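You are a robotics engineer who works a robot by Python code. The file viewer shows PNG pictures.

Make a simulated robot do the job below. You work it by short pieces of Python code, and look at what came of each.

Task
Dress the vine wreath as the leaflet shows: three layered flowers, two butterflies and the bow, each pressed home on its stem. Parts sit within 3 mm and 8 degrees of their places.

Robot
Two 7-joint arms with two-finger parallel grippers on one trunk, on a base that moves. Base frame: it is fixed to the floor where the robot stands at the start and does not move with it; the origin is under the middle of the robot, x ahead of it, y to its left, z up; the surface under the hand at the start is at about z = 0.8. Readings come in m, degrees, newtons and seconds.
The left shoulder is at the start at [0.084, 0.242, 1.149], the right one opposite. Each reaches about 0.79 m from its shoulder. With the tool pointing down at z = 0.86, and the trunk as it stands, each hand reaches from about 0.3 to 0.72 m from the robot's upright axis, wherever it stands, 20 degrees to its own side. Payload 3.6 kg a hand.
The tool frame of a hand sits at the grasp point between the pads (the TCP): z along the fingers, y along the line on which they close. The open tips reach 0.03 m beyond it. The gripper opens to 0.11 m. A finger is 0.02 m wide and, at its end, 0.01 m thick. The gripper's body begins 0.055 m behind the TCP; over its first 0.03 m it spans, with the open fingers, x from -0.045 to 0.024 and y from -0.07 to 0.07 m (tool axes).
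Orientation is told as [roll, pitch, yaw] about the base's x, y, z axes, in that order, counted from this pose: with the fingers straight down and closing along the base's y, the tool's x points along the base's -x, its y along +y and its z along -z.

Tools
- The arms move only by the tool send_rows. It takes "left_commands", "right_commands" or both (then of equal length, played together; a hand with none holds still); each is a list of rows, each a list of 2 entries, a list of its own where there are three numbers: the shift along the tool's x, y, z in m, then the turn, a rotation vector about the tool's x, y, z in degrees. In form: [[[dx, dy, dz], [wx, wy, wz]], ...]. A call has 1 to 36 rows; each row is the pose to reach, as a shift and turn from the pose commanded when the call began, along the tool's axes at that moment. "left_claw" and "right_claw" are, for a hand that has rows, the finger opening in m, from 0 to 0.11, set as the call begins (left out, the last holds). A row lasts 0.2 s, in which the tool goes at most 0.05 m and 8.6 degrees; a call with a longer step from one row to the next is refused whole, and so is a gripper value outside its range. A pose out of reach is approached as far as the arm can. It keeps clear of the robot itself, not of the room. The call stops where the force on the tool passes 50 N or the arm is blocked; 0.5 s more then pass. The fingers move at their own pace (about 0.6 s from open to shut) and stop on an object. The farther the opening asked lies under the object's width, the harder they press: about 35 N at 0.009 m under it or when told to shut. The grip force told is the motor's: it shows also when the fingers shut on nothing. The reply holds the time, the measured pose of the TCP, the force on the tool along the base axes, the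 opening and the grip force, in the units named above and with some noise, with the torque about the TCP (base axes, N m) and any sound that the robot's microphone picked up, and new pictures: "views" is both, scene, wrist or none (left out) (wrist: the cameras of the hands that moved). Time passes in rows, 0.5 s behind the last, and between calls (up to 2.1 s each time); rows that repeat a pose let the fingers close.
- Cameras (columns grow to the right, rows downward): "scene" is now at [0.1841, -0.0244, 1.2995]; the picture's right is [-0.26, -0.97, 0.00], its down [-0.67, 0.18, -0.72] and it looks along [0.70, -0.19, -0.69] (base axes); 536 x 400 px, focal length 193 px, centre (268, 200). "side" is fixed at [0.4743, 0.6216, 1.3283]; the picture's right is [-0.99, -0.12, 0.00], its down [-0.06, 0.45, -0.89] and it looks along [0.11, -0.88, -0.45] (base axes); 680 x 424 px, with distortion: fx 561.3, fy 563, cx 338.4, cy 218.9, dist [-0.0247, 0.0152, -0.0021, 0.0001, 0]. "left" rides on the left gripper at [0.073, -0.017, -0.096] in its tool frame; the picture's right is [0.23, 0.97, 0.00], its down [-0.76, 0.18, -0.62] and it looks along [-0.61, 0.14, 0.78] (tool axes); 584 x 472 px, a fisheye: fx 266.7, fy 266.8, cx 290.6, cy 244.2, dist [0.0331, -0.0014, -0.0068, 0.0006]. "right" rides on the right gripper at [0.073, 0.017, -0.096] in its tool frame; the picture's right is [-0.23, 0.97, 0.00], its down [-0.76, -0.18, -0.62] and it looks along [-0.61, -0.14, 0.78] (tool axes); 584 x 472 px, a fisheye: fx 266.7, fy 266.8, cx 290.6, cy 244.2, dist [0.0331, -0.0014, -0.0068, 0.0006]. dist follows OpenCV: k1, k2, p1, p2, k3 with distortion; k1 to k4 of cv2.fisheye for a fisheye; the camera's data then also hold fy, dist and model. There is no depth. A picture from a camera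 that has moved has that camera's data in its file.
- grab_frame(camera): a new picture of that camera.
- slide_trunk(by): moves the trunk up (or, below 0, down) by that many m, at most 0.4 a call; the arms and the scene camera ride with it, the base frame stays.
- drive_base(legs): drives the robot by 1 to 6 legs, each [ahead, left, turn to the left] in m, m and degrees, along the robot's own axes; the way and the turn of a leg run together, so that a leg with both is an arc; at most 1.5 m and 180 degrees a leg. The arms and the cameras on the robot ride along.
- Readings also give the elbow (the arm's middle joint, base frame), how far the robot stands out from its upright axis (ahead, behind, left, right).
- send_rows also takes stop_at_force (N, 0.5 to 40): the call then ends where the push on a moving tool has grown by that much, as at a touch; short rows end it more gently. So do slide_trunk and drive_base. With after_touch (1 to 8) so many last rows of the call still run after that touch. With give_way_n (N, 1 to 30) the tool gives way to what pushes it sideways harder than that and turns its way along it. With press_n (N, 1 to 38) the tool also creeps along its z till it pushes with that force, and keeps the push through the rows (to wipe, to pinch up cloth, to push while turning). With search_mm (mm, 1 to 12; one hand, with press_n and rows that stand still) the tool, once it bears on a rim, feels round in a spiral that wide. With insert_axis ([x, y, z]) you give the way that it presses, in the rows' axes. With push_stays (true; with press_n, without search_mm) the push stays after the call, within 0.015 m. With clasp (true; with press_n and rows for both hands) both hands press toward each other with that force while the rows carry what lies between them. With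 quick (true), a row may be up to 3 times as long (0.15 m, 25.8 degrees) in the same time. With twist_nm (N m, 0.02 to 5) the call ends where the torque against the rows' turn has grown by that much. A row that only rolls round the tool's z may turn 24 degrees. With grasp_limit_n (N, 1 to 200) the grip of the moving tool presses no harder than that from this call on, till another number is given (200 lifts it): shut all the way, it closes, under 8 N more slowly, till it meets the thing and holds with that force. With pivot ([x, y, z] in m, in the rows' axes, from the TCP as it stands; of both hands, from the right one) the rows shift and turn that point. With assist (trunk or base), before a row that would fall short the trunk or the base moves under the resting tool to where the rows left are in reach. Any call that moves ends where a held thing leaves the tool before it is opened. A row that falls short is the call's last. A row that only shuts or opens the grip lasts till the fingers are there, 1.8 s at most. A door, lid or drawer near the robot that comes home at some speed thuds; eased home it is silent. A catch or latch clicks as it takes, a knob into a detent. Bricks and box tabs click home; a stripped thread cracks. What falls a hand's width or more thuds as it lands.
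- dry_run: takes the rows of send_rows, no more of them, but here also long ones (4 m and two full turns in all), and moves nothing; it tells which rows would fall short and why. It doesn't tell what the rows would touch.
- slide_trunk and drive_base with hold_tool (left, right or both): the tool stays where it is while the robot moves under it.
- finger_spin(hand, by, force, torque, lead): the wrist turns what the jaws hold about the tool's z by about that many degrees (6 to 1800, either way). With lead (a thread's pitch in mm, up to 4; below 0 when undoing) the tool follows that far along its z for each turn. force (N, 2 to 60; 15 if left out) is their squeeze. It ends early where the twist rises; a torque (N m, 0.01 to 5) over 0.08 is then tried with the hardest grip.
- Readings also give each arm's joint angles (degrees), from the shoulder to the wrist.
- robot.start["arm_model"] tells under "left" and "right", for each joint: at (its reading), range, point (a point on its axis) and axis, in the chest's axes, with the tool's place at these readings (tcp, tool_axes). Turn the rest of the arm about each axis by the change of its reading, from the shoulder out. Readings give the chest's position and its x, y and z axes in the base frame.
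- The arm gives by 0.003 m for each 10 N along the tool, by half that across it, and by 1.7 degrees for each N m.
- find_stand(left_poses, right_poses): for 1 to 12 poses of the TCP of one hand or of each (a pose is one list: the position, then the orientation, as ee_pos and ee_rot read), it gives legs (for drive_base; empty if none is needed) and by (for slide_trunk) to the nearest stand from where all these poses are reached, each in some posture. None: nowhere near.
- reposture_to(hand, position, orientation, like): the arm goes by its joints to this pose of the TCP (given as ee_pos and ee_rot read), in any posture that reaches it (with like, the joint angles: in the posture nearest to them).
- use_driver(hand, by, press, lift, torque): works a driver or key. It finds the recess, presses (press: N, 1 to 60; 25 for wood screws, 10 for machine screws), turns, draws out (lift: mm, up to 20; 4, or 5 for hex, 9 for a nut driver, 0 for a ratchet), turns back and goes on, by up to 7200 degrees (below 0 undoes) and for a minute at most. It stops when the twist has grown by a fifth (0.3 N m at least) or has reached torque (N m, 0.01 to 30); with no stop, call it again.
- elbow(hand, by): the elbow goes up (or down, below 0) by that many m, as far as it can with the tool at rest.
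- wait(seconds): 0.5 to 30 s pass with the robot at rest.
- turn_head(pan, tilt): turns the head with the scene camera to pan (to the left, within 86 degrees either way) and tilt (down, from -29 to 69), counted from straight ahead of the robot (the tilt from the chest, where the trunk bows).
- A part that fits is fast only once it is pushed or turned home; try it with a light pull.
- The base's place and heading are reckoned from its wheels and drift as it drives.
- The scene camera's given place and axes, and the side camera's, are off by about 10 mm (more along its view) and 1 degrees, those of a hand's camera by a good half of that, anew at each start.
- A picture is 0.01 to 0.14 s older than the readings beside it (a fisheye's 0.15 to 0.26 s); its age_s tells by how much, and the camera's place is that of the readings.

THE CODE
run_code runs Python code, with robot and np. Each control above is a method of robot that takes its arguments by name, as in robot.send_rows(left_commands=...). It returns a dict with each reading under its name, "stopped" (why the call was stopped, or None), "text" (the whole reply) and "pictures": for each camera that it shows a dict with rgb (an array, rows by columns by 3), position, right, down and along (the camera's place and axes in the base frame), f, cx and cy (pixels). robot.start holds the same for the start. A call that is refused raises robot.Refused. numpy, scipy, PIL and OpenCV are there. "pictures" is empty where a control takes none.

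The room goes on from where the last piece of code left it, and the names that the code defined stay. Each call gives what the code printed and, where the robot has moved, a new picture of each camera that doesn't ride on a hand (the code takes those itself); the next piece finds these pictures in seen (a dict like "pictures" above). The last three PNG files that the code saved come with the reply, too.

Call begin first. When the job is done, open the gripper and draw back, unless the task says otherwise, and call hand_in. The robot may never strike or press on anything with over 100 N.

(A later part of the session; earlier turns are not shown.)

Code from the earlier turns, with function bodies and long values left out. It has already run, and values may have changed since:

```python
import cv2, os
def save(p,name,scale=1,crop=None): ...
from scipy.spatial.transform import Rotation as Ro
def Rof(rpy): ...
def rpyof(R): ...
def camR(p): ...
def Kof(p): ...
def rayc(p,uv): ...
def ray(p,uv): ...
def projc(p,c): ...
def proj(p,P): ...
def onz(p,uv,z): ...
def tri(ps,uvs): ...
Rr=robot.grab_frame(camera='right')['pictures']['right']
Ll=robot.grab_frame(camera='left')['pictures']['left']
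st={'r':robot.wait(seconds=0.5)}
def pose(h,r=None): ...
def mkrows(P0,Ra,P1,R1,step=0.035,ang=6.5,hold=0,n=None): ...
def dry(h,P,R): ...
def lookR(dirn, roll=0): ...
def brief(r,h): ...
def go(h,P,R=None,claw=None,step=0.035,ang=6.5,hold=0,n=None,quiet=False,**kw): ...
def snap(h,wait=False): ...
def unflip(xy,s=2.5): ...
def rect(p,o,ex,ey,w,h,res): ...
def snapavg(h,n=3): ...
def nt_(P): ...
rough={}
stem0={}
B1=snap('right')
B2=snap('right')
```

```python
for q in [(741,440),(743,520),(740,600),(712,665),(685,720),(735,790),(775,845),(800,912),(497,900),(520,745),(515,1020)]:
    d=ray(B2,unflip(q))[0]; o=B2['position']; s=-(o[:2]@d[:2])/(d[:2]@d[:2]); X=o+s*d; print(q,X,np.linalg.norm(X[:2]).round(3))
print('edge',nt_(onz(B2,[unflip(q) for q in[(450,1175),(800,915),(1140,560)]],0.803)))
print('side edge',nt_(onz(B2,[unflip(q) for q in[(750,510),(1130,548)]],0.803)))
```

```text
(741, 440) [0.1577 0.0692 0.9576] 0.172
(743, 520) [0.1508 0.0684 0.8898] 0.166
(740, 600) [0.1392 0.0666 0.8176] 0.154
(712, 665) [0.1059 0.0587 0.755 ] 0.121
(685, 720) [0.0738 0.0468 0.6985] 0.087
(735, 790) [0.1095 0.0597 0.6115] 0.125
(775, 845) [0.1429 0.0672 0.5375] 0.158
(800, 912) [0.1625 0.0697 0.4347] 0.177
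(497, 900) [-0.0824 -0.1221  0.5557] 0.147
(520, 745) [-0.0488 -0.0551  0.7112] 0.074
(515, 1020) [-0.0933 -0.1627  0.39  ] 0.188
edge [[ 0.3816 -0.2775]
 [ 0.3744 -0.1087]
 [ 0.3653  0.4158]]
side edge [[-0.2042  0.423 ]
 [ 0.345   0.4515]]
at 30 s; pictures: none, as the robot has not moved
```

```python
go('right',[0.40,-0.32,1.05],Rof([0,0,110]))
go('right',[0.40,-0.30,1.08],Rof([0,0,10]))
r=robot.drive_base(legs=[[0,0,-45]]); st['r']=r; print(r['robot x, y, heading'],r['stopped'])
x,y,hd=r['robot x, y, heading']; d=np.array([0.132-x,0.0515-y]); c_,s_=np.cos(np.radians(hd)),np.sin(np.radians(hd))
r=robot.drive_base(legs=[[d[0]*c_+d[1]*s_,-d[0]*s_+d[1]*c_,0]]); st['r']=r; print(r['text'])
st['r']=robot.turn_head(pan=12,tilt=45)
```

```text
right pos [0.4013, -0.3202, 1.0494] rot [0.3, -0.1, 110.2] F [-0.1, 0.3, 0.3] w 0.1099 gf 0.1 | right joints allow a turn about the tool's z of: [210.0, -180.0]
right pos [0.4007, -0.2988, 1.0786] rot [-0.1, 0.2, 10.1] F [-0.8, 0.1, -0.7] w 0.1099 gf 0.0 | right joints allow a turn about the tool's z of: [100.0, -280.0]
[0.0016, -0.002, -45.1] None
clock: 40.2
left_ee_pos: [0.4359, -0.1355, 1.1486]
left_ee_rot: [-0.5, 2.4, -45.0]
left_contact_force: [0.4, 0.8, -0.3]
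left_moment: [-0.01, 0.04, 0.03]
left_grip_width: 0.1099
left_finger_force: 0.0
left_joint angles: [139.5, 28.6, -96.5, 116.9, 161.9, -104.3, 117.7]
left_elbow: [0.6064, 0.0976, 1.3391]
right_ee_pos: [0.2025, -0.4391, 1.0798]
right_ee_rot: [-0.1, 0.2, -34.8]
right_contact_force: [0.5, 0.0, -0.4]
right_moment: [0.0, 0.04, 0.02]
right_grip_width: 0.1099
right_finger_force: 0.0
right_joint angles: [133.7, 66.3, -107.0, 122.0, 147.9, -117.0, 83.6]
right_elbow: [-0.082, -0.4619, 1.2363]
trunk travel left (down, up): [-0.274, 0.489]
robot x, y, heading: [0.1327, 0.0546, -45.2]
stands out: [0.456, 0.317, 0.428, 0.585]
chest position: [0.1775, 0.0109, 1.1607]
chest axes: [[0.6954, -0.6976, -0.1725], [0.708, 0.7062, -0.0012], [0.1227, -0.1213, 0.985]]
head pan, tilt: [-19.9, 47.9]
at 42 s; pictures: scene, side
```

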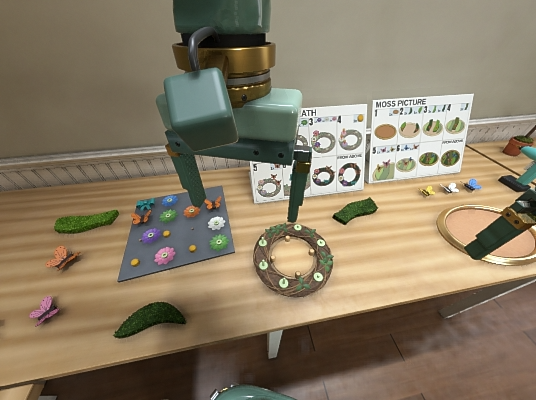

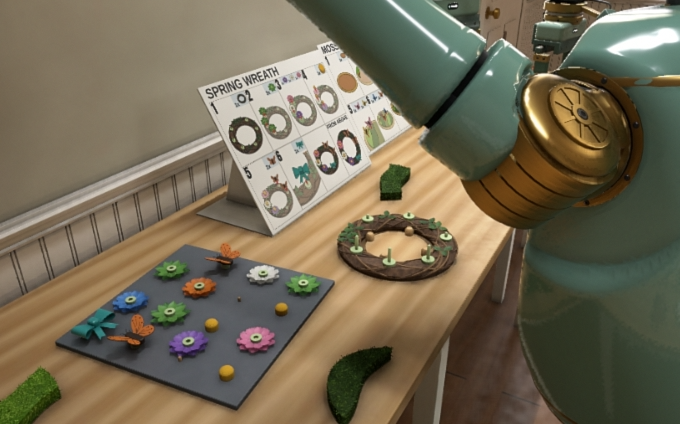

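```python
go('left',[0.55,-0.08,1.03],Rof([0,0,-40]))
for k in('bow','G2','B1','Y3'):
    print(k,dry('left',[rough[k][0]-0.015,rough[k][1],0.84],Rof([0,0,-30])))
for k in('purple','b2'):
    print(k,dry('left',[*stem0[k][:2],0.86],Rof([0,0,-40])))
go('left',[0.73,-0.04,0.96],Rof([0,0,-20]),hold=2)
T1=snapavg('left'); save(T1['rgb'][::-1,::-1].copy(),'l.png',2.5)
```

```text
left pos [0.5482, -0.0802, 1.0303] rot [0.0, 0.2, -40.3] F [-0.1, 0.1, -1.0] w 0.1099 gf 0.1 | left joints allow a turn about the tool's z of: [320.0, -90.0]
bow every row is in reach
G2 every row is in reach
B1 every row is in reach
Y3 every row is in reach
purple every row is in reach
b2 every row is in reach
left pos [0.7333, -0.0391, 0.9615] rot [-0.1, 0.1, -20.0] F [0.86, 0.16, -0.27] w 0.1099 gf 0.0 | left joints allow a turn about the tool's z of: [300.0, -80.0]
at 45 s; pictures: scene, side, l.png
```

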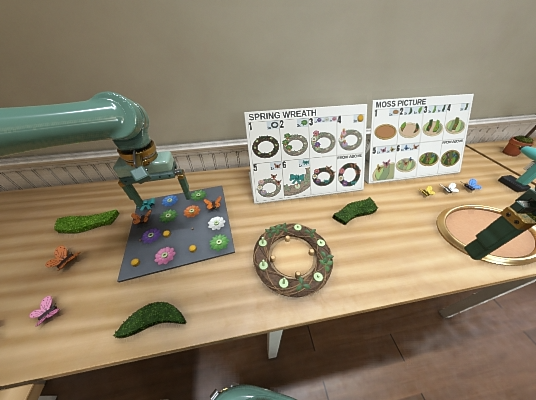

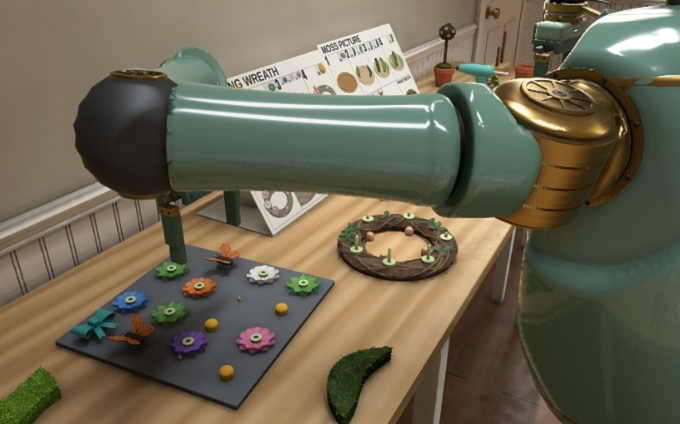

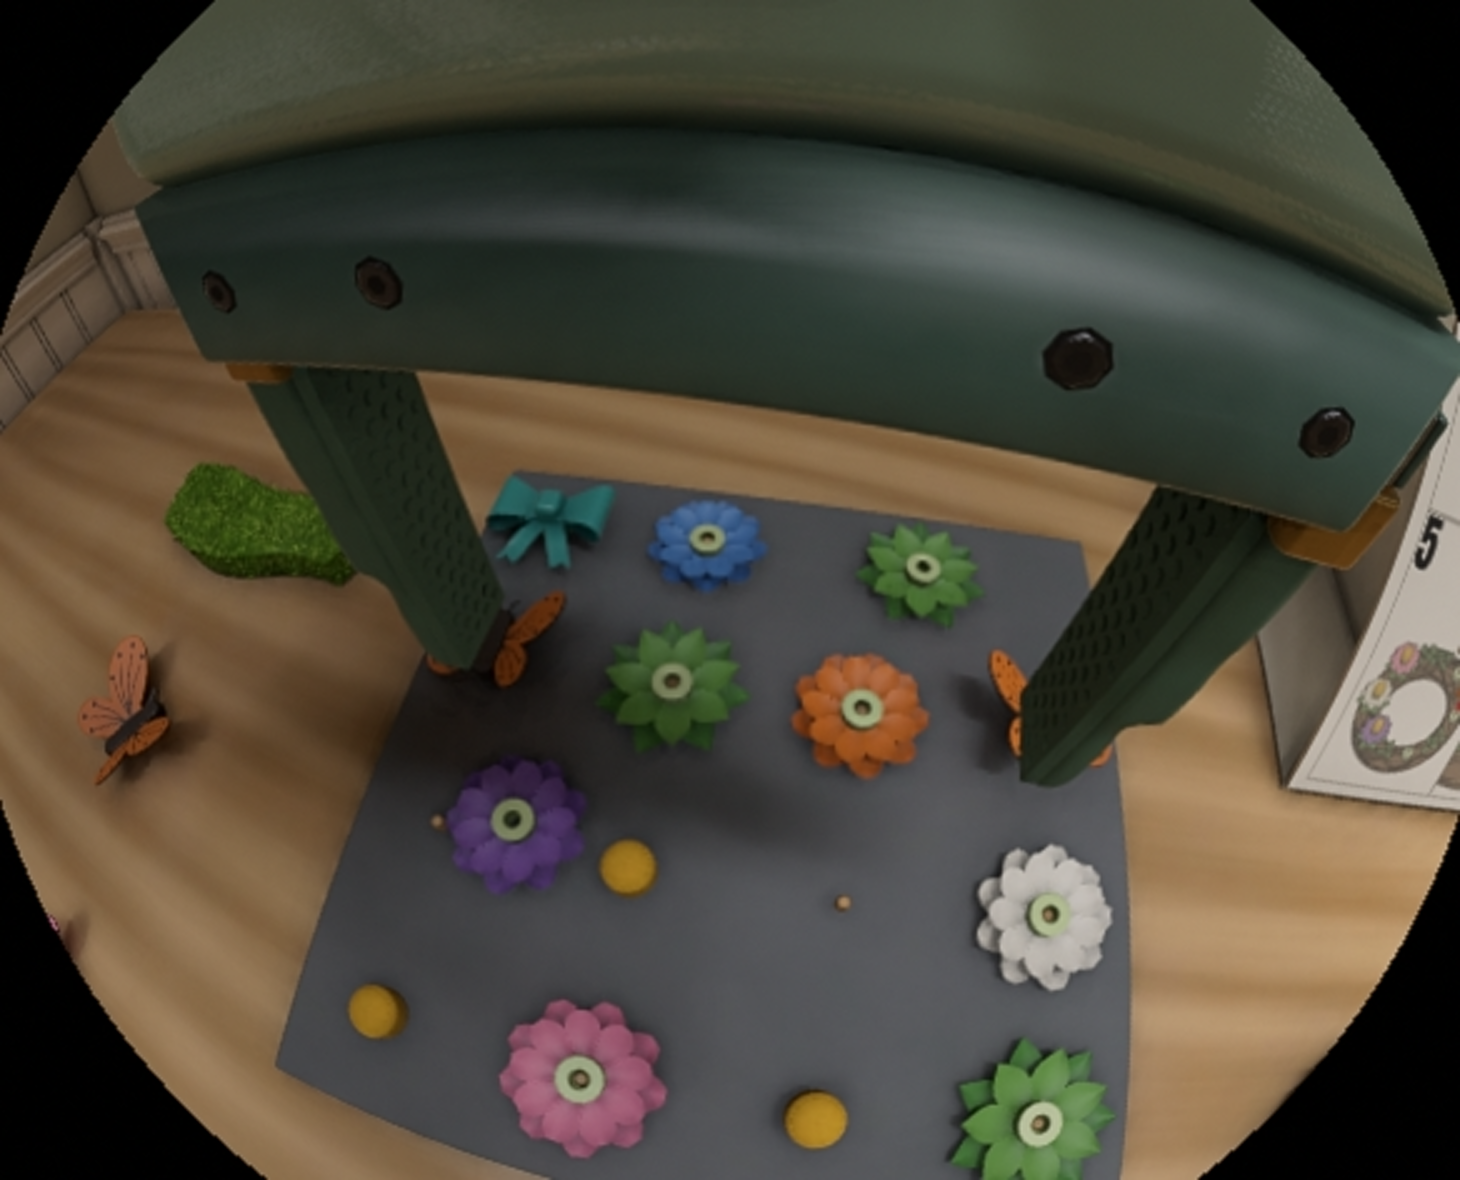

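```python
TV=[T1]
def shot(P,rpy,lst,h='left'):
    r=go(h,P,Rof(rpy),hold=3,quiet=True)
    if 'out of reach' in r['text']: print(brief(r,h))
    p=snapavg(h,2); lst.append(p); return p
shot([0.68,-0.06,0.93],[0,0,20],TV)
shot([0.66,-0.02,0.93],[0,0,-30],TV)
shot([0.70,-0.05,0.93],[0,0,-80],TV)
shot([0.70,-0.05,0.94],[0,0,-130],TV)
shot([0.70,-0.04,0.93],[0,0,-180],TV)
shot([0.70,-0.03,0.94],[0,0,-230],TV)
def mosaic(ims,nc):
    h,w=ims[0].shape[:2]; nr=-(-len(ims)//nc); M=np.zeros((nr*h,nc*w,3),np.uint8)
    for i,a in enumerate(ims): M[i//nc*h:i//nc*h+h,i%nc*w:i%nc*w+w]=a
    return M
save(mosaic([p['rgb'][::-1,::-1] for p in TV[1:]],3),'l.png',1)
print(st['r']['left_joint angles'])
```

```text
[92.3, 67.1, -85.9, 110.0, 120.0, -106.9, -108.0]
at 60 s; pictures: scene, side, l.png
```

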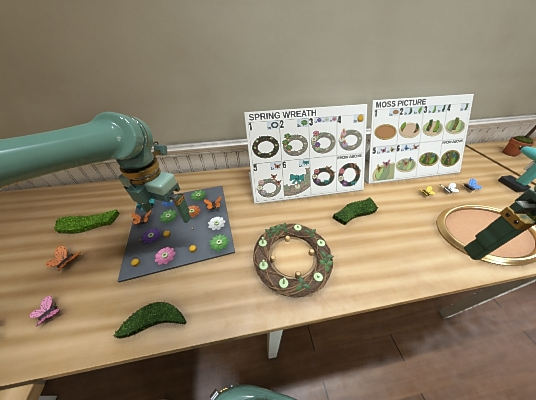

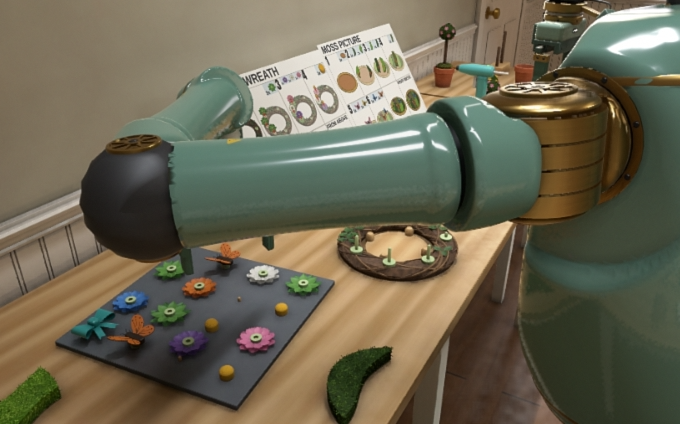

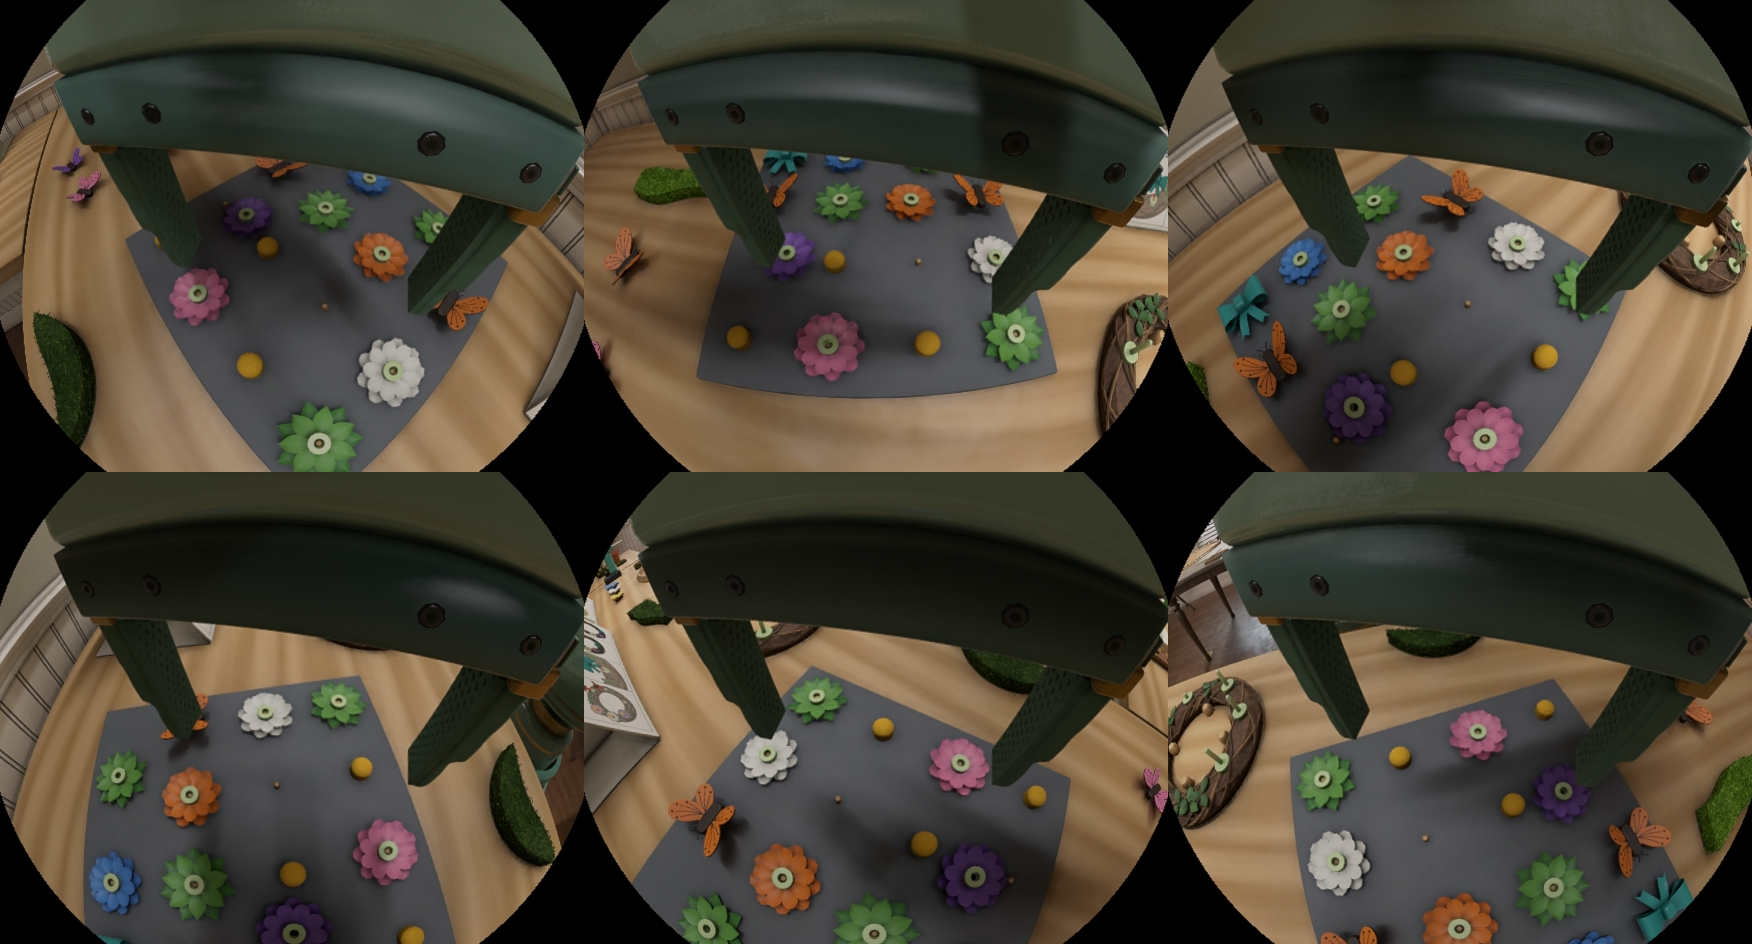

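```python
from scipy.optimize import least_squares, minimize
from scipy.ndimage import map_coordinates, gaussian_filter
t1=dict(G1=(1040,1124),white=(1050,914),G2=(923,566),orange=(862,708),blue=(707,538),G3=(672,681),purple=(512,820),pink=(580,1079))
hub={k:onz(T1,unflip(v),0.82)[0] for k,v in t1.items()}
def fitcirc(p,X,r0,rng=0.009,rvar=0.15):
    # fit a horizontal circle (centre near X, height X[2]) by radial colour gradient
    res=0.0002; w=2*(rng+r0*1.5)
    im=rect(p,X,[1,0,0],[0,1,0],w,w,res).astype(np.float32); lab=np.sqrt(np.clip(im,0,255))*16
    lab=gaussian_filter(lab,(1.2,1.2,0)); N=im.shape[0]; c0=(w/2)/res-.5
    gy,gx=np.gradient(lab,axis=(0,1))
    th=np.linspace(0,2*np.pi,48,endpoint=False); cs,sn=np.cos(th),np.sin(th)
    def score(cx,cy,r):
        xs=np.add.outer(cx,r*cs); ys=np.add.outer(cy,r*sn)
        g=np.stack([map_coordinates(gx[...,c],[ys,xs],order=1)*cs+map_coordinates(gy[...,c],[ys,xs],order=1)*sn for c in range(3)],-1)
        return np.linalg.norm(g.mean(-2),axis=-1)
    g=np.arange(-rng/res,rng/res+1,2.); cx,cy=np.meshgrid(c0+g,c0+g); cx=cx.ravel(); cy=cy.ravel()
    best=(-1,)
    for r in r0/res*np.array([1-rvar*.6,1,1+rvar*.6]):
        s=score(cx,cy,r); i=s.argmax()
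        if s[i]>best[0]: best=(s[i],cx[i],cy[i],r)
    o=minimize(lambda v:-score(v[0:1],v[1:2],np.clip(v[2],r0/res*(1-rvar),r0/res*(1+rvar)))[0],best[1:],method='Nelder-Mead',options=dict(initial_simplex=np.array(best[1:])+np.vstack([np.zeros(3),np.eye(3)]),xatol=0.02,fatol=1e-4))
    cx,cy,r=o.x; Y=np.array(X,float)+[(cx-c0)*res,-(cy-c0)*res,0]
    vis=np.clip(im,0,255).astype(np.uint8).copy(); cv2.circle(vis,(int(cx*16),int(cy*16)),int(r*16),(255,0,0),1,cv2.LINE_AA,4)
    return Y,r*res,-o.fun,vis
ims=[];det={}
for i,p in enumerate(TV):
    for k in hub:
        Y,r,s,vis=fitcirc(p,hub[k],0.0075); det[i,k]=(proj(p,Y)[0],r,s)
        cv2.putText(vis,f'{i}{k} {r*1e3:.1f} {s:.1f}',(2,14),0,0.5,(255,255,0),1); ims.append(vis)
save(mosaic(ims,8),'l.png',1)
```

```text
at 60 s; pictures: l.png
```

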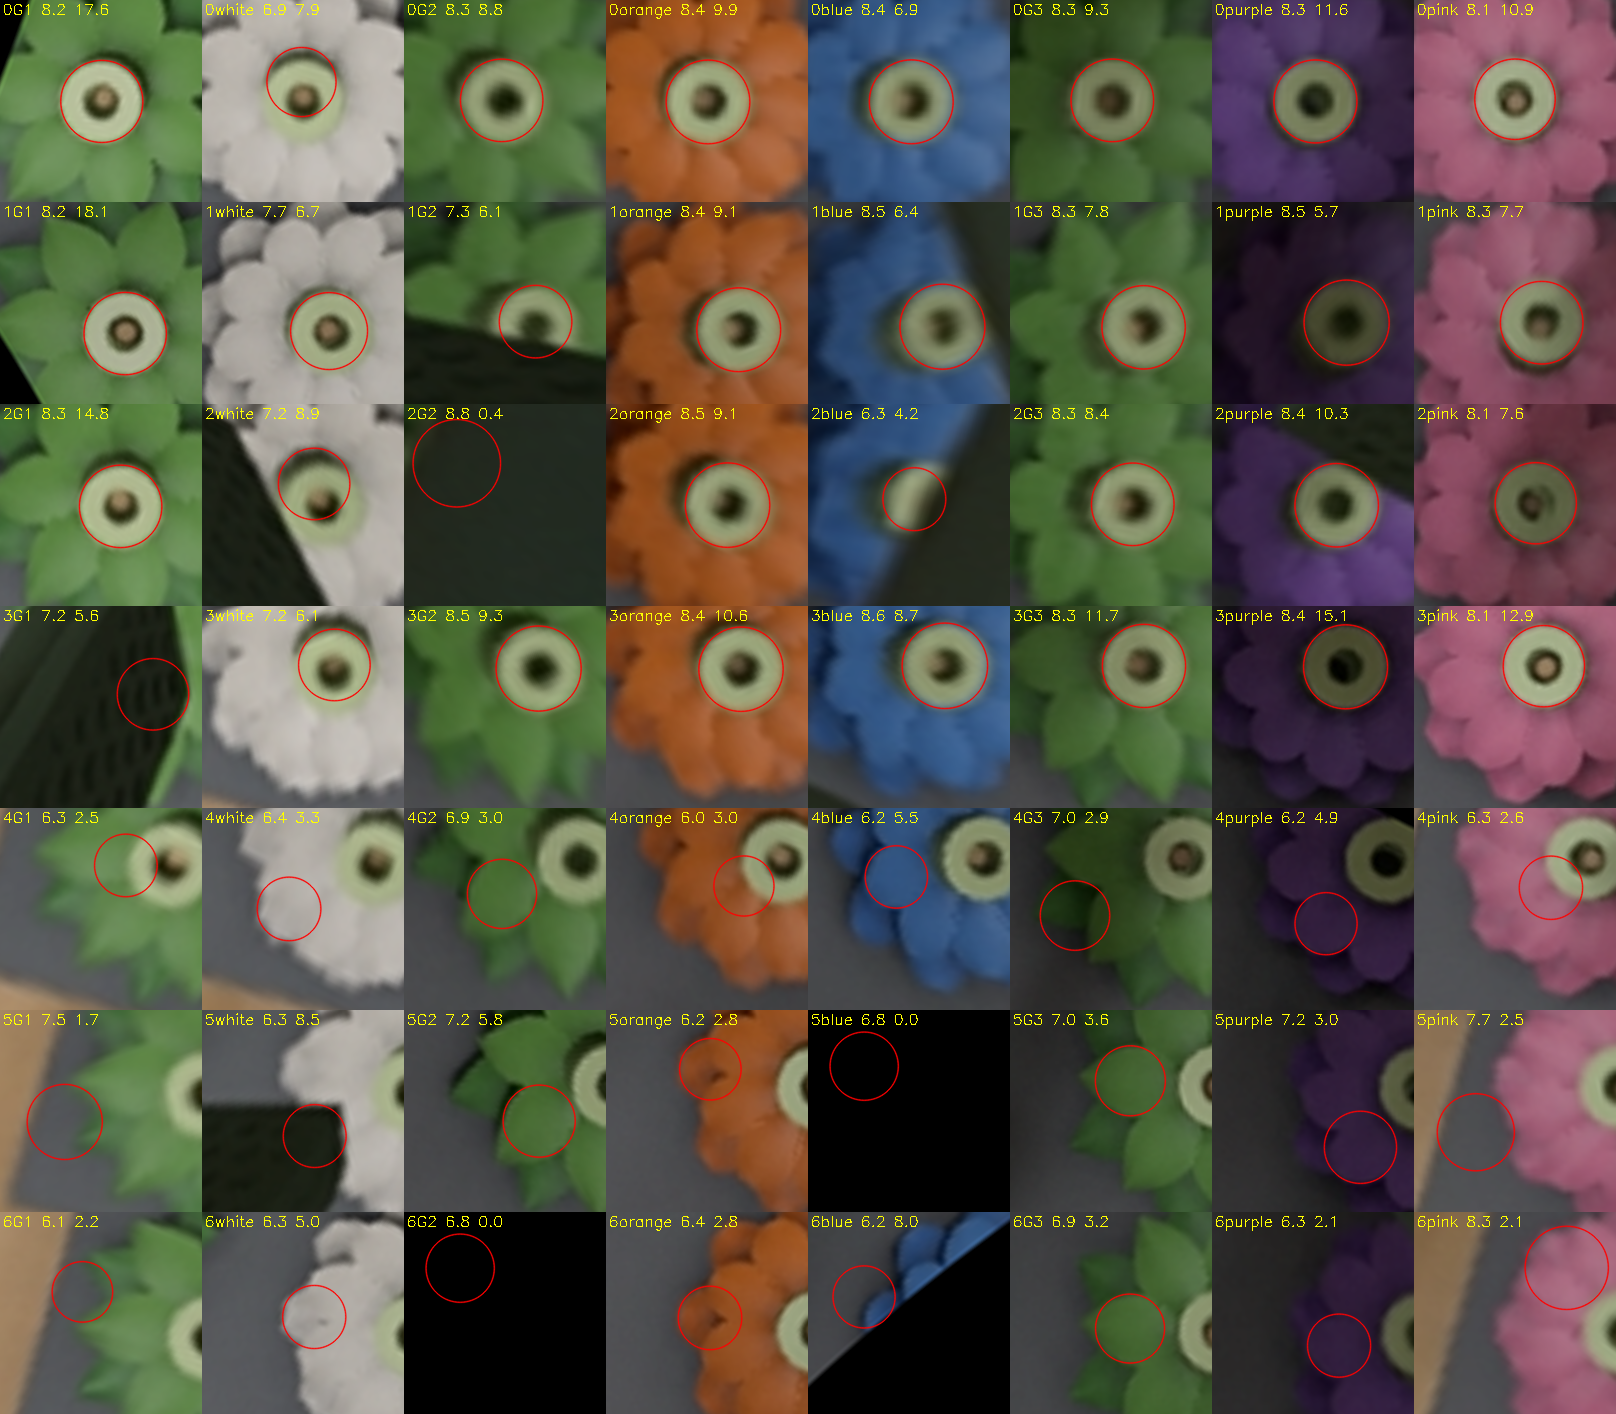

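```python
cal={'left':np.zeros(6),'right':np.zeros(6)}
def cor(p,c=None,h='left'):
    c=cal[h] if c is None else c
    q=dict(p.get('raw',p)); Rn=camR(q); U,_,Vt=np.linalg.svd(Rn); Rn=U@Vt; raw=dict(q)
    Rc=Rn@Ro.from_rotvec(c[3:]).as_matrix(); q['position']=q['position']+Rn@c[:3]
    q['right'],q['down'],q['along']=Rc.T; q['raw']=raw; return q
def BA(views,obs,pts,c0,prior=True):
    ks=sorted({k for _,k in obs}); x0=np.r_[c0,np.concatenate([pts[k] for k in ks])]
    def f(x):
        cs=[cor(p,x[:6]) for p in views]
        r=[proj(cs[i],x[6+3*ks.index(k):9+3*ks.index(k)])[0]-uv for (i,k),uv in obs.items()]
        return np.r_[np.concatenate(r),x[:3]/0.006*0.3,x[3:6]/0.01*0.3]
    o=least_squares(f,x0,loss='soft_l1',f_scale=0.7,x_scale=0.001)
    r=o.fun[:-6].reshape(-1,2)
    return o.x[:6],{k:o.x[6+3*j:9+3*j] for j,k in enumerate(ks)},dict(zip(obs,r))
obs={ik:v[0] for ik,v in det.items() if ik[0]<4 and v[1]>0.008 and v[2]>5 and ik[1]!='white'}
c,pts,res=BA(TV,obs,hub,np.zeros(6)); print(c,pts,np.sqrt(np.mean(np.square(list(res.values())))))
cal['left']=c; hub.update(pts); hub['white']=onz(cor(T1),unflip(t1['white']),pts['pink'][2])[0]
shot([0.70,-0.03,0.94],[0,0,-130],TV)
shot([0.70,-0.05,0.95],[0,-25,-30],TV)
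shot([0.74,-0.05,0.94],[0,20,-30],TV)
shot([0.72,0.0,0.95],[-22,0,-30],TV)
shot([0.70,-0.08,0.95],[22,0,-30],TV)
shot([0.79,-0.05,0.92],[0,0,-20],TV)
def detect_all(views,pts,r0=0.008,rng=0.003,smin=5,rv=0.1):
    ims=[];obs={}
    for i,p in enumerate(views):
        q=cor(p)
        for k in pts:
            Y,r,s,vis=fitcirc(q,pts[k],r0,rng,rv); ok=s>smin and abs(r-r0)<r0*0.07
            if ok: obs[i,k]=proj(q,Y)[0]
            cv2.putText(vis,f'{i}{k[:3]} {r*1e3:.1f} {s:.1f}',(2,14),0,0.45,(255,255,0) if ok else (255,0,0),1); ims.append(vis)
    return obs,ims
obs,ims=detect_all(TV,hub)
save(mosaic(ims,8),'l.png',0.9)
obs={ik:v for ik,v in obs.items()}
c,pts,res=BA(TV,obs,hub,cal['left']); print(c,pts,np.sqrt(np.mean(np.square(list(res.values())))))
for i in range(len(TV)): print(i,np.round([v for (j,k),v in res.items() if j==i],1).tolist())
```

```text
[ 0.0004  0.0089  0.007  -0.0019  0.0063 -0.0058] {'G1': array([ 0.6152, -0.1219,  0.8287]), 'G2': array([ 0.8411, -0.1342,  0.8302]), 'G3': array([ 0.7971, -0.0199,  0.83  ]), 'blue': array([ 0.8687, -0.0399,  0.8301]), 'orange': array([ 0.777 , -0.0911,  0.8299]), 'pink': array([0.6549, 0.0197, 0.8315]), 'purple': array([0.7445, 0.0405, 0.8318])} 0.19591287762503373
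[ 0.0033  0.0031  0.0173  0.0008 -0.0043 -0.0049] {'G1': array([ 0.6162, -0.1205,  0.8184]), 'G2': array([ 0.8405, -0.1336,  0.8197]), 'G3': array([ 0.7979, -0.0204,  0.8192]), 'blue': array([ 0.867 , -0.0407,  0.8207]), 'orange': array([ 0.7777, -0.0908,  0.8188]), 'pink': array([0.657 , 0.0203, 0.819 ]), 'purple': array([0.7469, 0.0403, 0.819 ]), 'white': array([ 0.6859, -0.139 ,  0.8195])} 1.2760431880208611
0 [[-0.1, 0.5], [0.2, -0.6], [0.3, -0.2], [0.0, 0.1], [-0.2, -0.4], [-0.6, 0.0], [-0.9, 0.2], [-0.9, 0.4]]
1 [[-1.3, 0.7], [-0.6, -0.1], [-0.3, -0.0], [-0.7, -0.2], [-1.5, -0.3], [-1.5, 0.1]]
2 [[-0.1, -0.4], [1.1, 0.2], [0.2, 0.5], [0.1, 0.6], [0.2, 0.5], [0.1, -0.0]]
3 [[0.6, -0.4], [0.8, -0.9], [0.7, -0.0], [0.9, -0.6], [1.0, -0.9], [0.9, -1.6]]
4 [[-0.4, -1.3], [-0.1, -0.4], [-0.1, -0.8], [-0.3, -0.3], [-0.3, -0.7], [-0.3, -0.8], [-0.4, -0.9]]
5 [[-0.6, 0.5], [0.5, 0.9], [0.1, 0.6], [0.1, 0.1], [0.1, 0.0], [-0.4, 0.4]]
6 [[0.6, 1.1], [1.2, 0.0], [1.0, -0.1], [0.8, -0.1], [0.7, 0.8]]
7 [[0.3, -0.5], [-0.4, 0.0], [-0.1, -0.2], [-0.7, 0.6], [-0.2, 0.3], [0.0, 0.4], [0.3, 0.3]]
8 [[-4.3, -11.9]]
9 [[-0.2, -1.8], [-4.5, 0.3], [-0.4, -1.3], [-0.6, -1.3], [-0.6, -1.1]]
10 [[1.5, -0.1], [0.3, 0.2], [0.9, -0.1], [0.1, 0.1], [0.5, -0.3], [-0.1, -0.3], [0.2, 0.1]]
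11 [[-0.5, 1.1], [0.3, 1.3], [0.4, 1.2], [0.4, 0.8]]
12 [[-0.4, 0.8], [-0.3, 0.3], [-0.0, 1.0], [0.2, 0.6], [0.9, 0.6]]
at 75 s; pictures: scene, side, l.png
```

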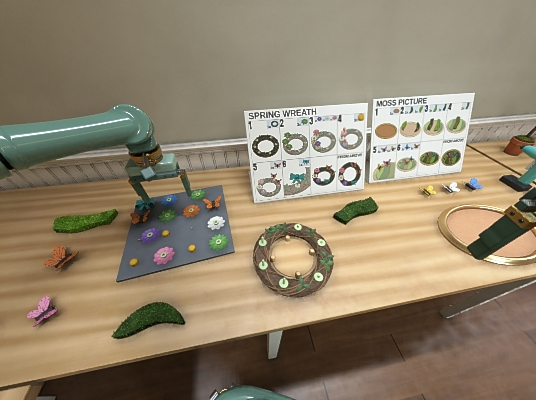

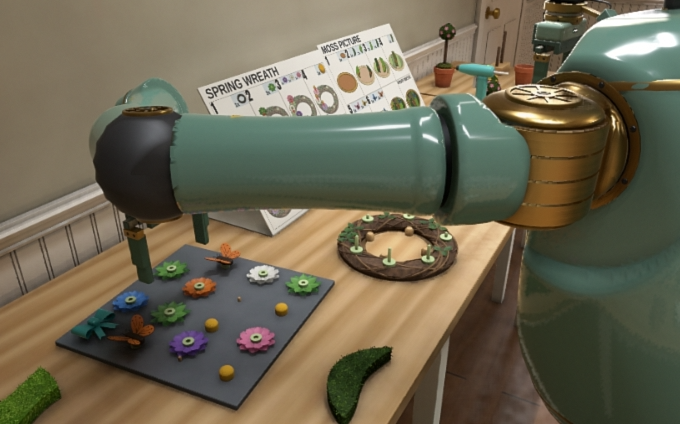

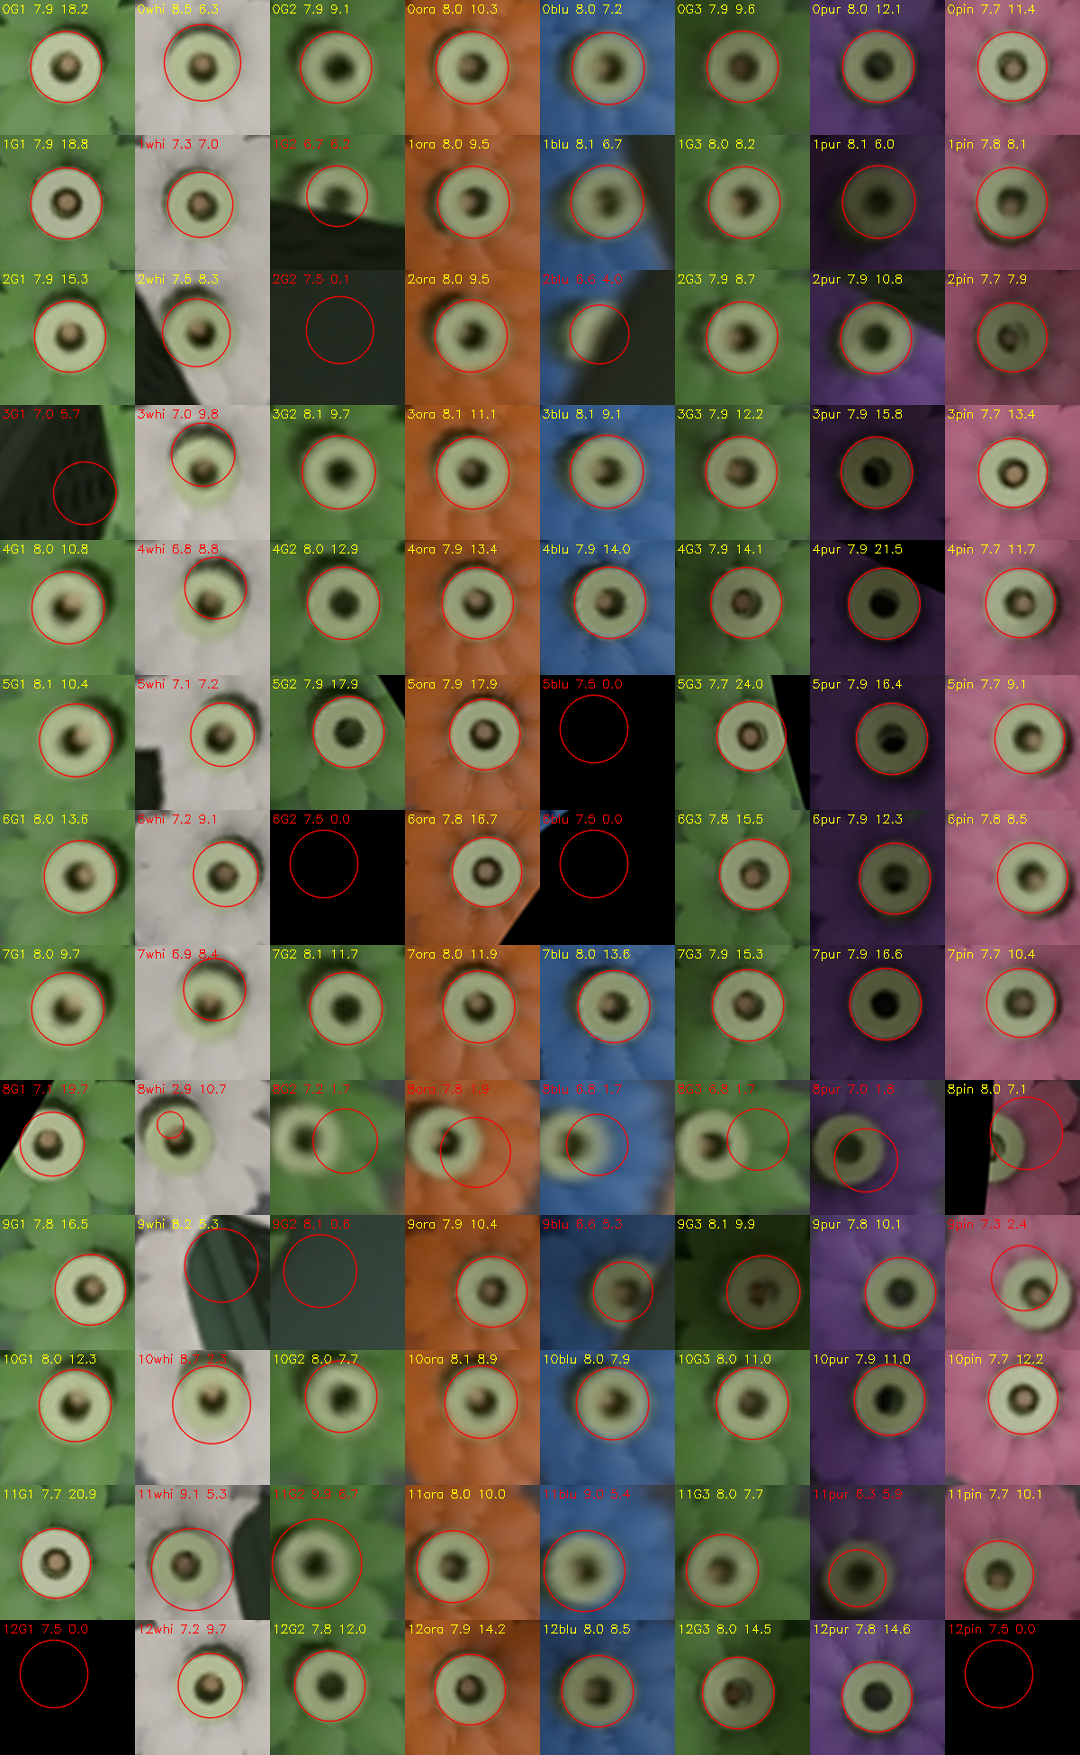

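```python
cal['left']=c; hub.update(pts)
h7={k:v for k,v in hub.items() if k!='white'}
obs,ims=detect_all(TV,h7,r0=0.008,rng=0.002)
c,pts,res=BA(TV,obs,h7,cal['left'])
obs={k:v for k,v in obs.items() if np.linalg.norm(res[k])<2.6}
c,pts,res=BA(TV,obs,h7,cal['left']); print(c,pts,np.sqrt(np.mean(np.square(list(res.values())))))
cal['left']=c; hub.update(pts)
for i in range(len(TV)):
    q=cor(TV[i]); e=np.array([onz(q,uv,pts[k][2])[0]-pts[k] for (j,k),uv in obs.items() if j==i])*1e3
    print(i,rpyof(TV[i]['R']).round(0),len(e),e.mean(0)[:2].round(2),e.std(0)[:2].round(2), 'cam in tool',(TV[i]['R'].T@(q['position']-TV[i]['tcp'])).round(4))
print(st['r']['text'])
```

```text
[ 0.0032  0.0033  0.0172  0.0014 -0.0057 -0.0006] {'G1': array([ 0.6158, -0.1201,  0.8184]), 'G2': array([ 0.8407, -0.135 ,  0.8186]), 'G3': array([ 0.798 , -0.0209,  0.8191]), 'blue': array([ 0.8682, -0.0416,  0.8196]), 'orange': array([ 0.7775, -0.0912,  0.8188]), 'pink': array([0.6573, 0.0203, 0.8189]), 'purple': array([0.7473, 0.0402, 0.8188])} 0.7210954920501131
0 [ -0.   0. -20.] 7 [-0.02  0.6 ] [0.33 0.4 ] cam in tool [ 0.0616 -0.0092 -0.0839]
1 [-0. -0. 20.] 6 [-0.35  0.84] [0.28 0.42] cam in tool [ 0.0608 -0.0111 -0.0852]
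2 [ -0.  -0. -30.] 5 [-0.38 -0.13] [0.45 0.1 ] cam in tool [ 0.0582 -0.0108 -0.0845]
3 [  0.   0. -80.] 6 [-0.15 -0.9 ] [0.18 0.2 ] cam in tool [ 0.0589 -0.0093 -0.0859]
4 [  -0.    0. -130.] 7 [-0.01 -0.7 ] [0.19 0.31] cam in tool [ 0.0605 -0.0107 -0.0866]
5 [ -0.  -0. 180.] 6 [0.33 0.1 ] [0.23 0.32] cam in tool [ 0.0621 -0.0101 -0.0854]
6 [ -0.   0. 130.] 5 [0.68 0.42] [0.31 0.22] cam in tool [ 0.061  -0.0114 -0.086 ]
7 [  -0.    0. -130.] 7 [ 0.14 -0.04] [0.4  0.35] cam in tool [ 0.0602 -0.0115 -0.0858]
8 [ -0. -25. -30.] 6 [-0.46 -1.42] [0.5 0.2] cam in tool [ 0.0595 -0.0122 -0.084 ]
9 [  0.  20. -30.] 6 [1.33 0.08] [0.18 0.21] cam in tool [ 0.0606 -0.0108 -0.0858]
10 [-22.   0. -30.] 7 [ 0.08 -0.61] [0.31 0.55] cam in tool [ 0.0592 -0.0111 -0.0865]
11 [ 22.  -0. -30.] 7 [-1.45  0.4 ] [0.63 0.29] cam in tool [ 0.0616 -0.0092 -0.0826]
12 [ -0.   0. -20.] 5 [-0.58  0.53] [0.37 0.45] cam in tool [ 0.0605 -0.0103 -0.0852]
clock: 74.9
left_ee_pos: [0.7898, -0.0492, 0.9177]
left_ee_rot: [-0.4, 0.2, -20.2]
left_contact_force: [-0.5, 0.4, 0.2]
left_mean force: [0.39, -0.16, -0.17]
left_moment: [0.0, -0.02, -0.02]
left_grip_width: 0.1099
left_finger_force: 0.0
left_joint angles: [100.4, 59.0, -98.6, 85.3, 121.1, -98.0, 81.1]
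left_elbow: [0.6703, 0.2131, 1.1494]
right_ee_pos: [0.2027, -0.441, 1.0786]
right_ee_rot: [0.0, 0.2, -34.9]
right_contact_force: [0.0, 0.4, 0.4]
right_mean force: [-0.1, 0.27, 0.09]
right_moment: [-0.02, -0.03, -0.03]
right_grip_width: 0.1099
right_finger_force: 0.1
right_joint angles: [134.5, 66.3, -107.0, 122.0, 148.9, -117.7, 84.0]
right_elbow: [-0.0859, -0.4603, 1.2304]
left joints allow a turn about the tool's z of: [260.0, -100.0]
trunk travel left (down, up): [-0.274, 0.489]
robot x, y, heading: [0.1322, 0.0544, -45.2]
stands out: [0.596, 0.317, 0.56, 0.586]
chest position: [0.1761, 0.0083, 1.1577]
chest axes: [[0.6949, -0.6973, -0.1759], [0.7083, 0.7059, -0.0001], [0.1242, -0.1245, 0.9844]]
head pan, tilt: [11.9, 45.0]
at 75 s; pictures: none, as the robot has not moved
```

```python
def camtcp(p,h='left'):
    # TCP pose implied by the nominal camera pose
    q=p.get('raw',p); Rc=camR(q); U,_,Vt=np.linalg.svd(Rc); Rc=U@Vt
    R=Rc@RcT[h].T; return q['position']-R@camT[h],R
s0=robot.start
RcT={'left':Rof(s0['left_ee_rot']).T@camR(Ll),'right':Rof(s0['right_ee_rot']).T@camR(Rr)}
camT={'left':Rof(s0['left_ee_rot']).T@(Ll['position']-s0['left_ee_pos']),'right':Rof(s0['right_ee_rot']).T@(Rr['position']-s0['right_ee_pos'])}
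print(RcT,camT)
for p in TV: 
    a,b=camtcp(p); print((a-p['tcp']).round(4),(rpyof(b)-rpyof(p['R'])).round(2))
def rd(r): return (r['clock'],r['left_ee_pos'],r['left_ee_rot'],r['chest position'])
r=go('left',[0.70,-0.05,0.93],Rof([0,0,-30]),hold=0,quiet=True); print(rd(r))
for i in range(3):
    g=robot.grab_frame(camera='left'); a,b=camtcp(g['pictures']['left']); print('cam',g['taken'],a,rpyof(b).round(2))
for i in range(6):
    r=robot.wait(seconds=0.5); print(rd(r))
st['r']=r
g=robot.grab_frame(camera='left'); a,b=camtcp(g['pictures']['left']); print('cam',g['taken'],a,rpyof(b).round(2))
```

```text
{'left': array([[ 0.229 , -0.7625, -0.6053],
       [ 0.9735,  0.1806,  0.1407],
       [ 0.0021, -0.6214,  0.7834]]), 'right': array([[-0.2285, -0.7616, -0.6064],
       [ 0.9735, -0.1786, -0.1426],
       [ 0.0002, -0.6229,  0.7823]])} {'left': array([ 0.0724, -0.0175, -0.0974]), 'right': array([ 0.0724,  0.0164, -0.0952])}
[-0.0004  0.0025 -0.0018] [ 0.18 -0.16 -0.13]
[-0.0005  0.0001 -0.0006] [ 0.19 -0.09 -0.17]
[ 0.0022 -0.0005 -0.0013] [ 0.26 -0.13 -0.12]
[ 0.0025 -0.0011  0.0002] [ 0.15 -0.14 -0.03]
[ 0.0007 -0.0004  0.0008] [ 0.13 -0.15 -0.  ]
[ 0.0017 -0.0011 -0.0003] [ 0.09 -0.19 -0.18]
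[ 0.0003 -0.0002  0.0003] [ 0.1  -0.28 -0.11]
[-0.0001  0.0001 -0.0001] [ 0.2   0.   -0.17]
[ 0.0008 -0.0016 -0.0014] [ 0.2  -0.06 -0.21]
[0.     0.0008 0.0001] [ 0.18 -0.03 -0.1 ]
[ 0.0013 -0.0001  0.0005] [ 0.21 -0.19 -0.13]
[ 0.0005  0.0034 -0.0022] [ 0.17 -0.02 -0.2 ]
[ 0.0002  0.0014 -0.0007] [ 0.26 -0.01 -0.02]
(75.9, [0.6991, -0.0508, 0.9303], [0.4, 0.2, -30.0], [0.1756, 0.0083, 1.1577])
cam  [ 0.7003 -0.05    0.9305] [  0.47   0.03 -30.07]
cam  [ 0.7003 -0.05    0.9305] [  0.47   0.03 -30.07]
cam  [ 0.7003 -0.05    0.9305] [  0.47   0.03 -30.07]
(76.4, [0.7003, -0.0495, 0.9308], [0.3, 0.4, -30.1], [0.176, 0.0083, 1.1577])
(76.9, [0.7003, -0.0496, 0.9307], [0.3, 0.4, -30.1], [0.176, 0.0083, 1.1577])
(77.4, [0.7003, -0.0496, 0.9308], [0.3, 0.4, -30.1], [0.176, 0.0083, 1.1577])
(78.0, [0.7003, -0.0496, 0.9308], [0.3, 0.4, -30.1], [0.176, 0.0083, 1.1577])
(78.5, [0.7003, -0.0496, 0.9308], [0.3, 0.4, -30.1], [0.176, 0.0083, 1.1577])
(79.0, [0.7003, -0.0496, 0.9308], [0.3, 0.4, -30.1], [0.176, 0.0083, 1.1577])
cam  [ 0.7019 -0.0499  0.9304] [  0.42   0.34 -30.09]
at 79 s; pictures: scene, side
```

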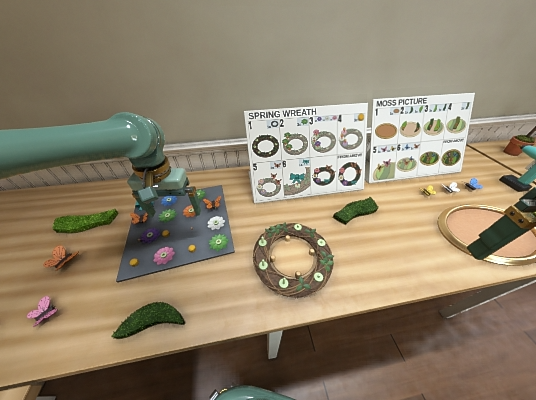

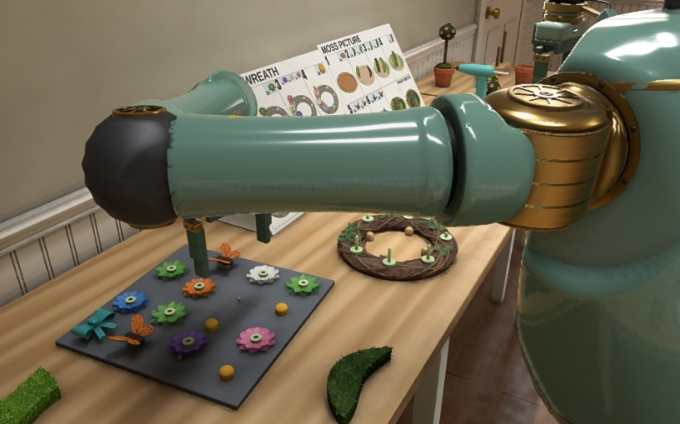

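```python
def settle(t=1.0):
    r=robot.wait(seconds=t); st['r']=r; return r
def shot(P,rpy,lst,h='left',**kw):
    r=go(h,P,Rof(rpy),hold=0,quiet=True,**kw)
    if 'out of reach' in r['text']: print(brief(r,h))
    settle(1.2); p=snapavg(h,2); lst.append(p); return p
TV=[]
for P_,o_ in [([0.70,-0.05,0.92],[0,0,-30]),([0.68,-0.06,0.93],[0,0,20]),([0.70,-0.05,0.95],[0,-25,-30]),([0.74,-0.05,0.94],[0,20,-30]),([0.72,0.0,0.95],[-22,0,-30]),([0.70,-0.08,0.95],[22,0,-30]),
  ([0.79,-0.05,0.92],[0,0,-20]),([0.70,-0.05,0.92],[0,0,-80]),([0.70,-0.05,0.93],[0,0,-130]),([0.70,-0.04,0.92],[0,0,-180]),([0.70,-0.03,0.93],[0,0,-230]),([0.70,-0.03,0.98],[0,0,-130]),([0.65,-0.05,0.90],[0,0,-30])]:
    shot(P_,o_,TV)
camT['left']=np.mean([p['R'].T@(p['position']-p['tcp']) for p in TV],0); M=np.mean([p['R'].T@camR(p) for p in TV],0); U,_,Vt=np.linalg.svd(M); RcT['left']=U@Vt
print(camT['left'],np.std([p['R'].T@(p['position']-p['tcp']) for p in TV],0))
h7={k:v for k,v in hub.items() if k!='white'}
obs,ims=detect_all(TV,h7,r0=0.008,rng=0.002)
c,pts,res=BA(TV,obs,h7,cal['left'])
obs={k:v for k,v in obs.items() if np.linalg.norm(res[k])<2.6}
c,pts,res=BA(TV,obs,h7,cal['left']); print(c,pts,np.sqrt(np.mean(np.square(list(res.values())))))
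cal['left']=c; hub.update(pts)
for i in range(len(TV)):
    q=cor(TV[i]); e=np.array([onz(q,uv,pts[k][2])[0]-pts[k] for (j,k),uv in obs.items() if j==i])*1e3
    print(i,rpyof(TV[i]['R']).round(0),len(e),e.mean(0)[:2].round(2),e.std(0)[:2].round(2), 'cam in tool',(TV[i]['R'].T@(q['position']-TV[i]['tcp'])).round(4))
```

```text
[ 0.0726 -0.0169 -0.096 ] [0.0012 0.0008 0.0007]
[ 0.0022  0.0057  0.0158  0.0069 -0.0045  0.0038] {'G1': array([ 0.6156, -0.1215,  0.819 ]), 'G2': array([ 0.842 , -0.1371,  0.8177]), 'G3': array([ 0.7992, -0.0218,  0.8187]), 'blue': array([ 0.8699, -0.0427,  0.8186]), 'orange': array([ 0.7783, -0.0928,  0.8184]), 'pink': array([0.6574, 0.0202, 0.8192]), 'purple': array([0.7481, 0.0399, 0.8193])} 0.49372491818228065
0 [  0.  -0. -30.] 7 [-0.39 -0.38] [0.44 0.35] cam in tool [ 0.0604 -0.0117 -0.0882]
1 [-0.  0. 20.] 6 [0.48 0.13] [0.27 0.23] cam in tool [ 0.058  -0.0126 -0.088 ]
2 [ -0. -25. -30.] 7 [-0.61 -0.04] [0.33 0.22] cam in tool [ 0.0583 -0.011  -0.0873]
3 [  0.  20. -30.] 5 [0.42 0.1 ] [0.08 0.05] cam in tool [ 0.0585 -0.0118 -0.0877]
4 [-22.  -0. -30.] 7 [ 0.07 -0.21] [0.18 0.27] cam in tool [ 0.0572 -0.0122 -0.0872]
5 [ 22.   0. -30.] 7 [0.63 0.41] [0.2  0.31] cam in tool [ 0.058  -0.0095 -0.0875]
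6 [ -0.   0. -20.] 5 [0.07 0.38] [0.09 0.11] cam in tool [ 0.0592 -0.0114 -0.0862]
7 [  0.  -0. -80.] 6 [-0.23 -0.12] [0.17 0.17] cam in tool [ 0.0596 -0.0118 -0.0856]
8 [  -0.   -0. -131.] 3 [-0.96  1.15] [0.51 0.23] cam in tool [ 0.0603 -0.0128 -0.0877]
9 [   0.    0. -180.] 6 [ 0.32 -0.05] [0.36 0.41] cam in tool [ 0.0614 -0.0111 -0.0871]
10 [  0.   0. 130.] 5 [ 0.06 -0.63] [0.26 0.2 ] cam in tool [ 0.0608 -0.0114 -0.0866]
11 [   0.    0. -130.] 7 [-0.21 -0.2 ] [0.33 0.3 ] cam in tool [ 0.0586 -0.0105 -0.0862]
12 [  0.   0. -30.] 4 [-0.    0.21] [0.16 0.15] cam in tool [ 0.0586 -0.0115 -0.0873]
at 121 s; pictures: scene, side
```

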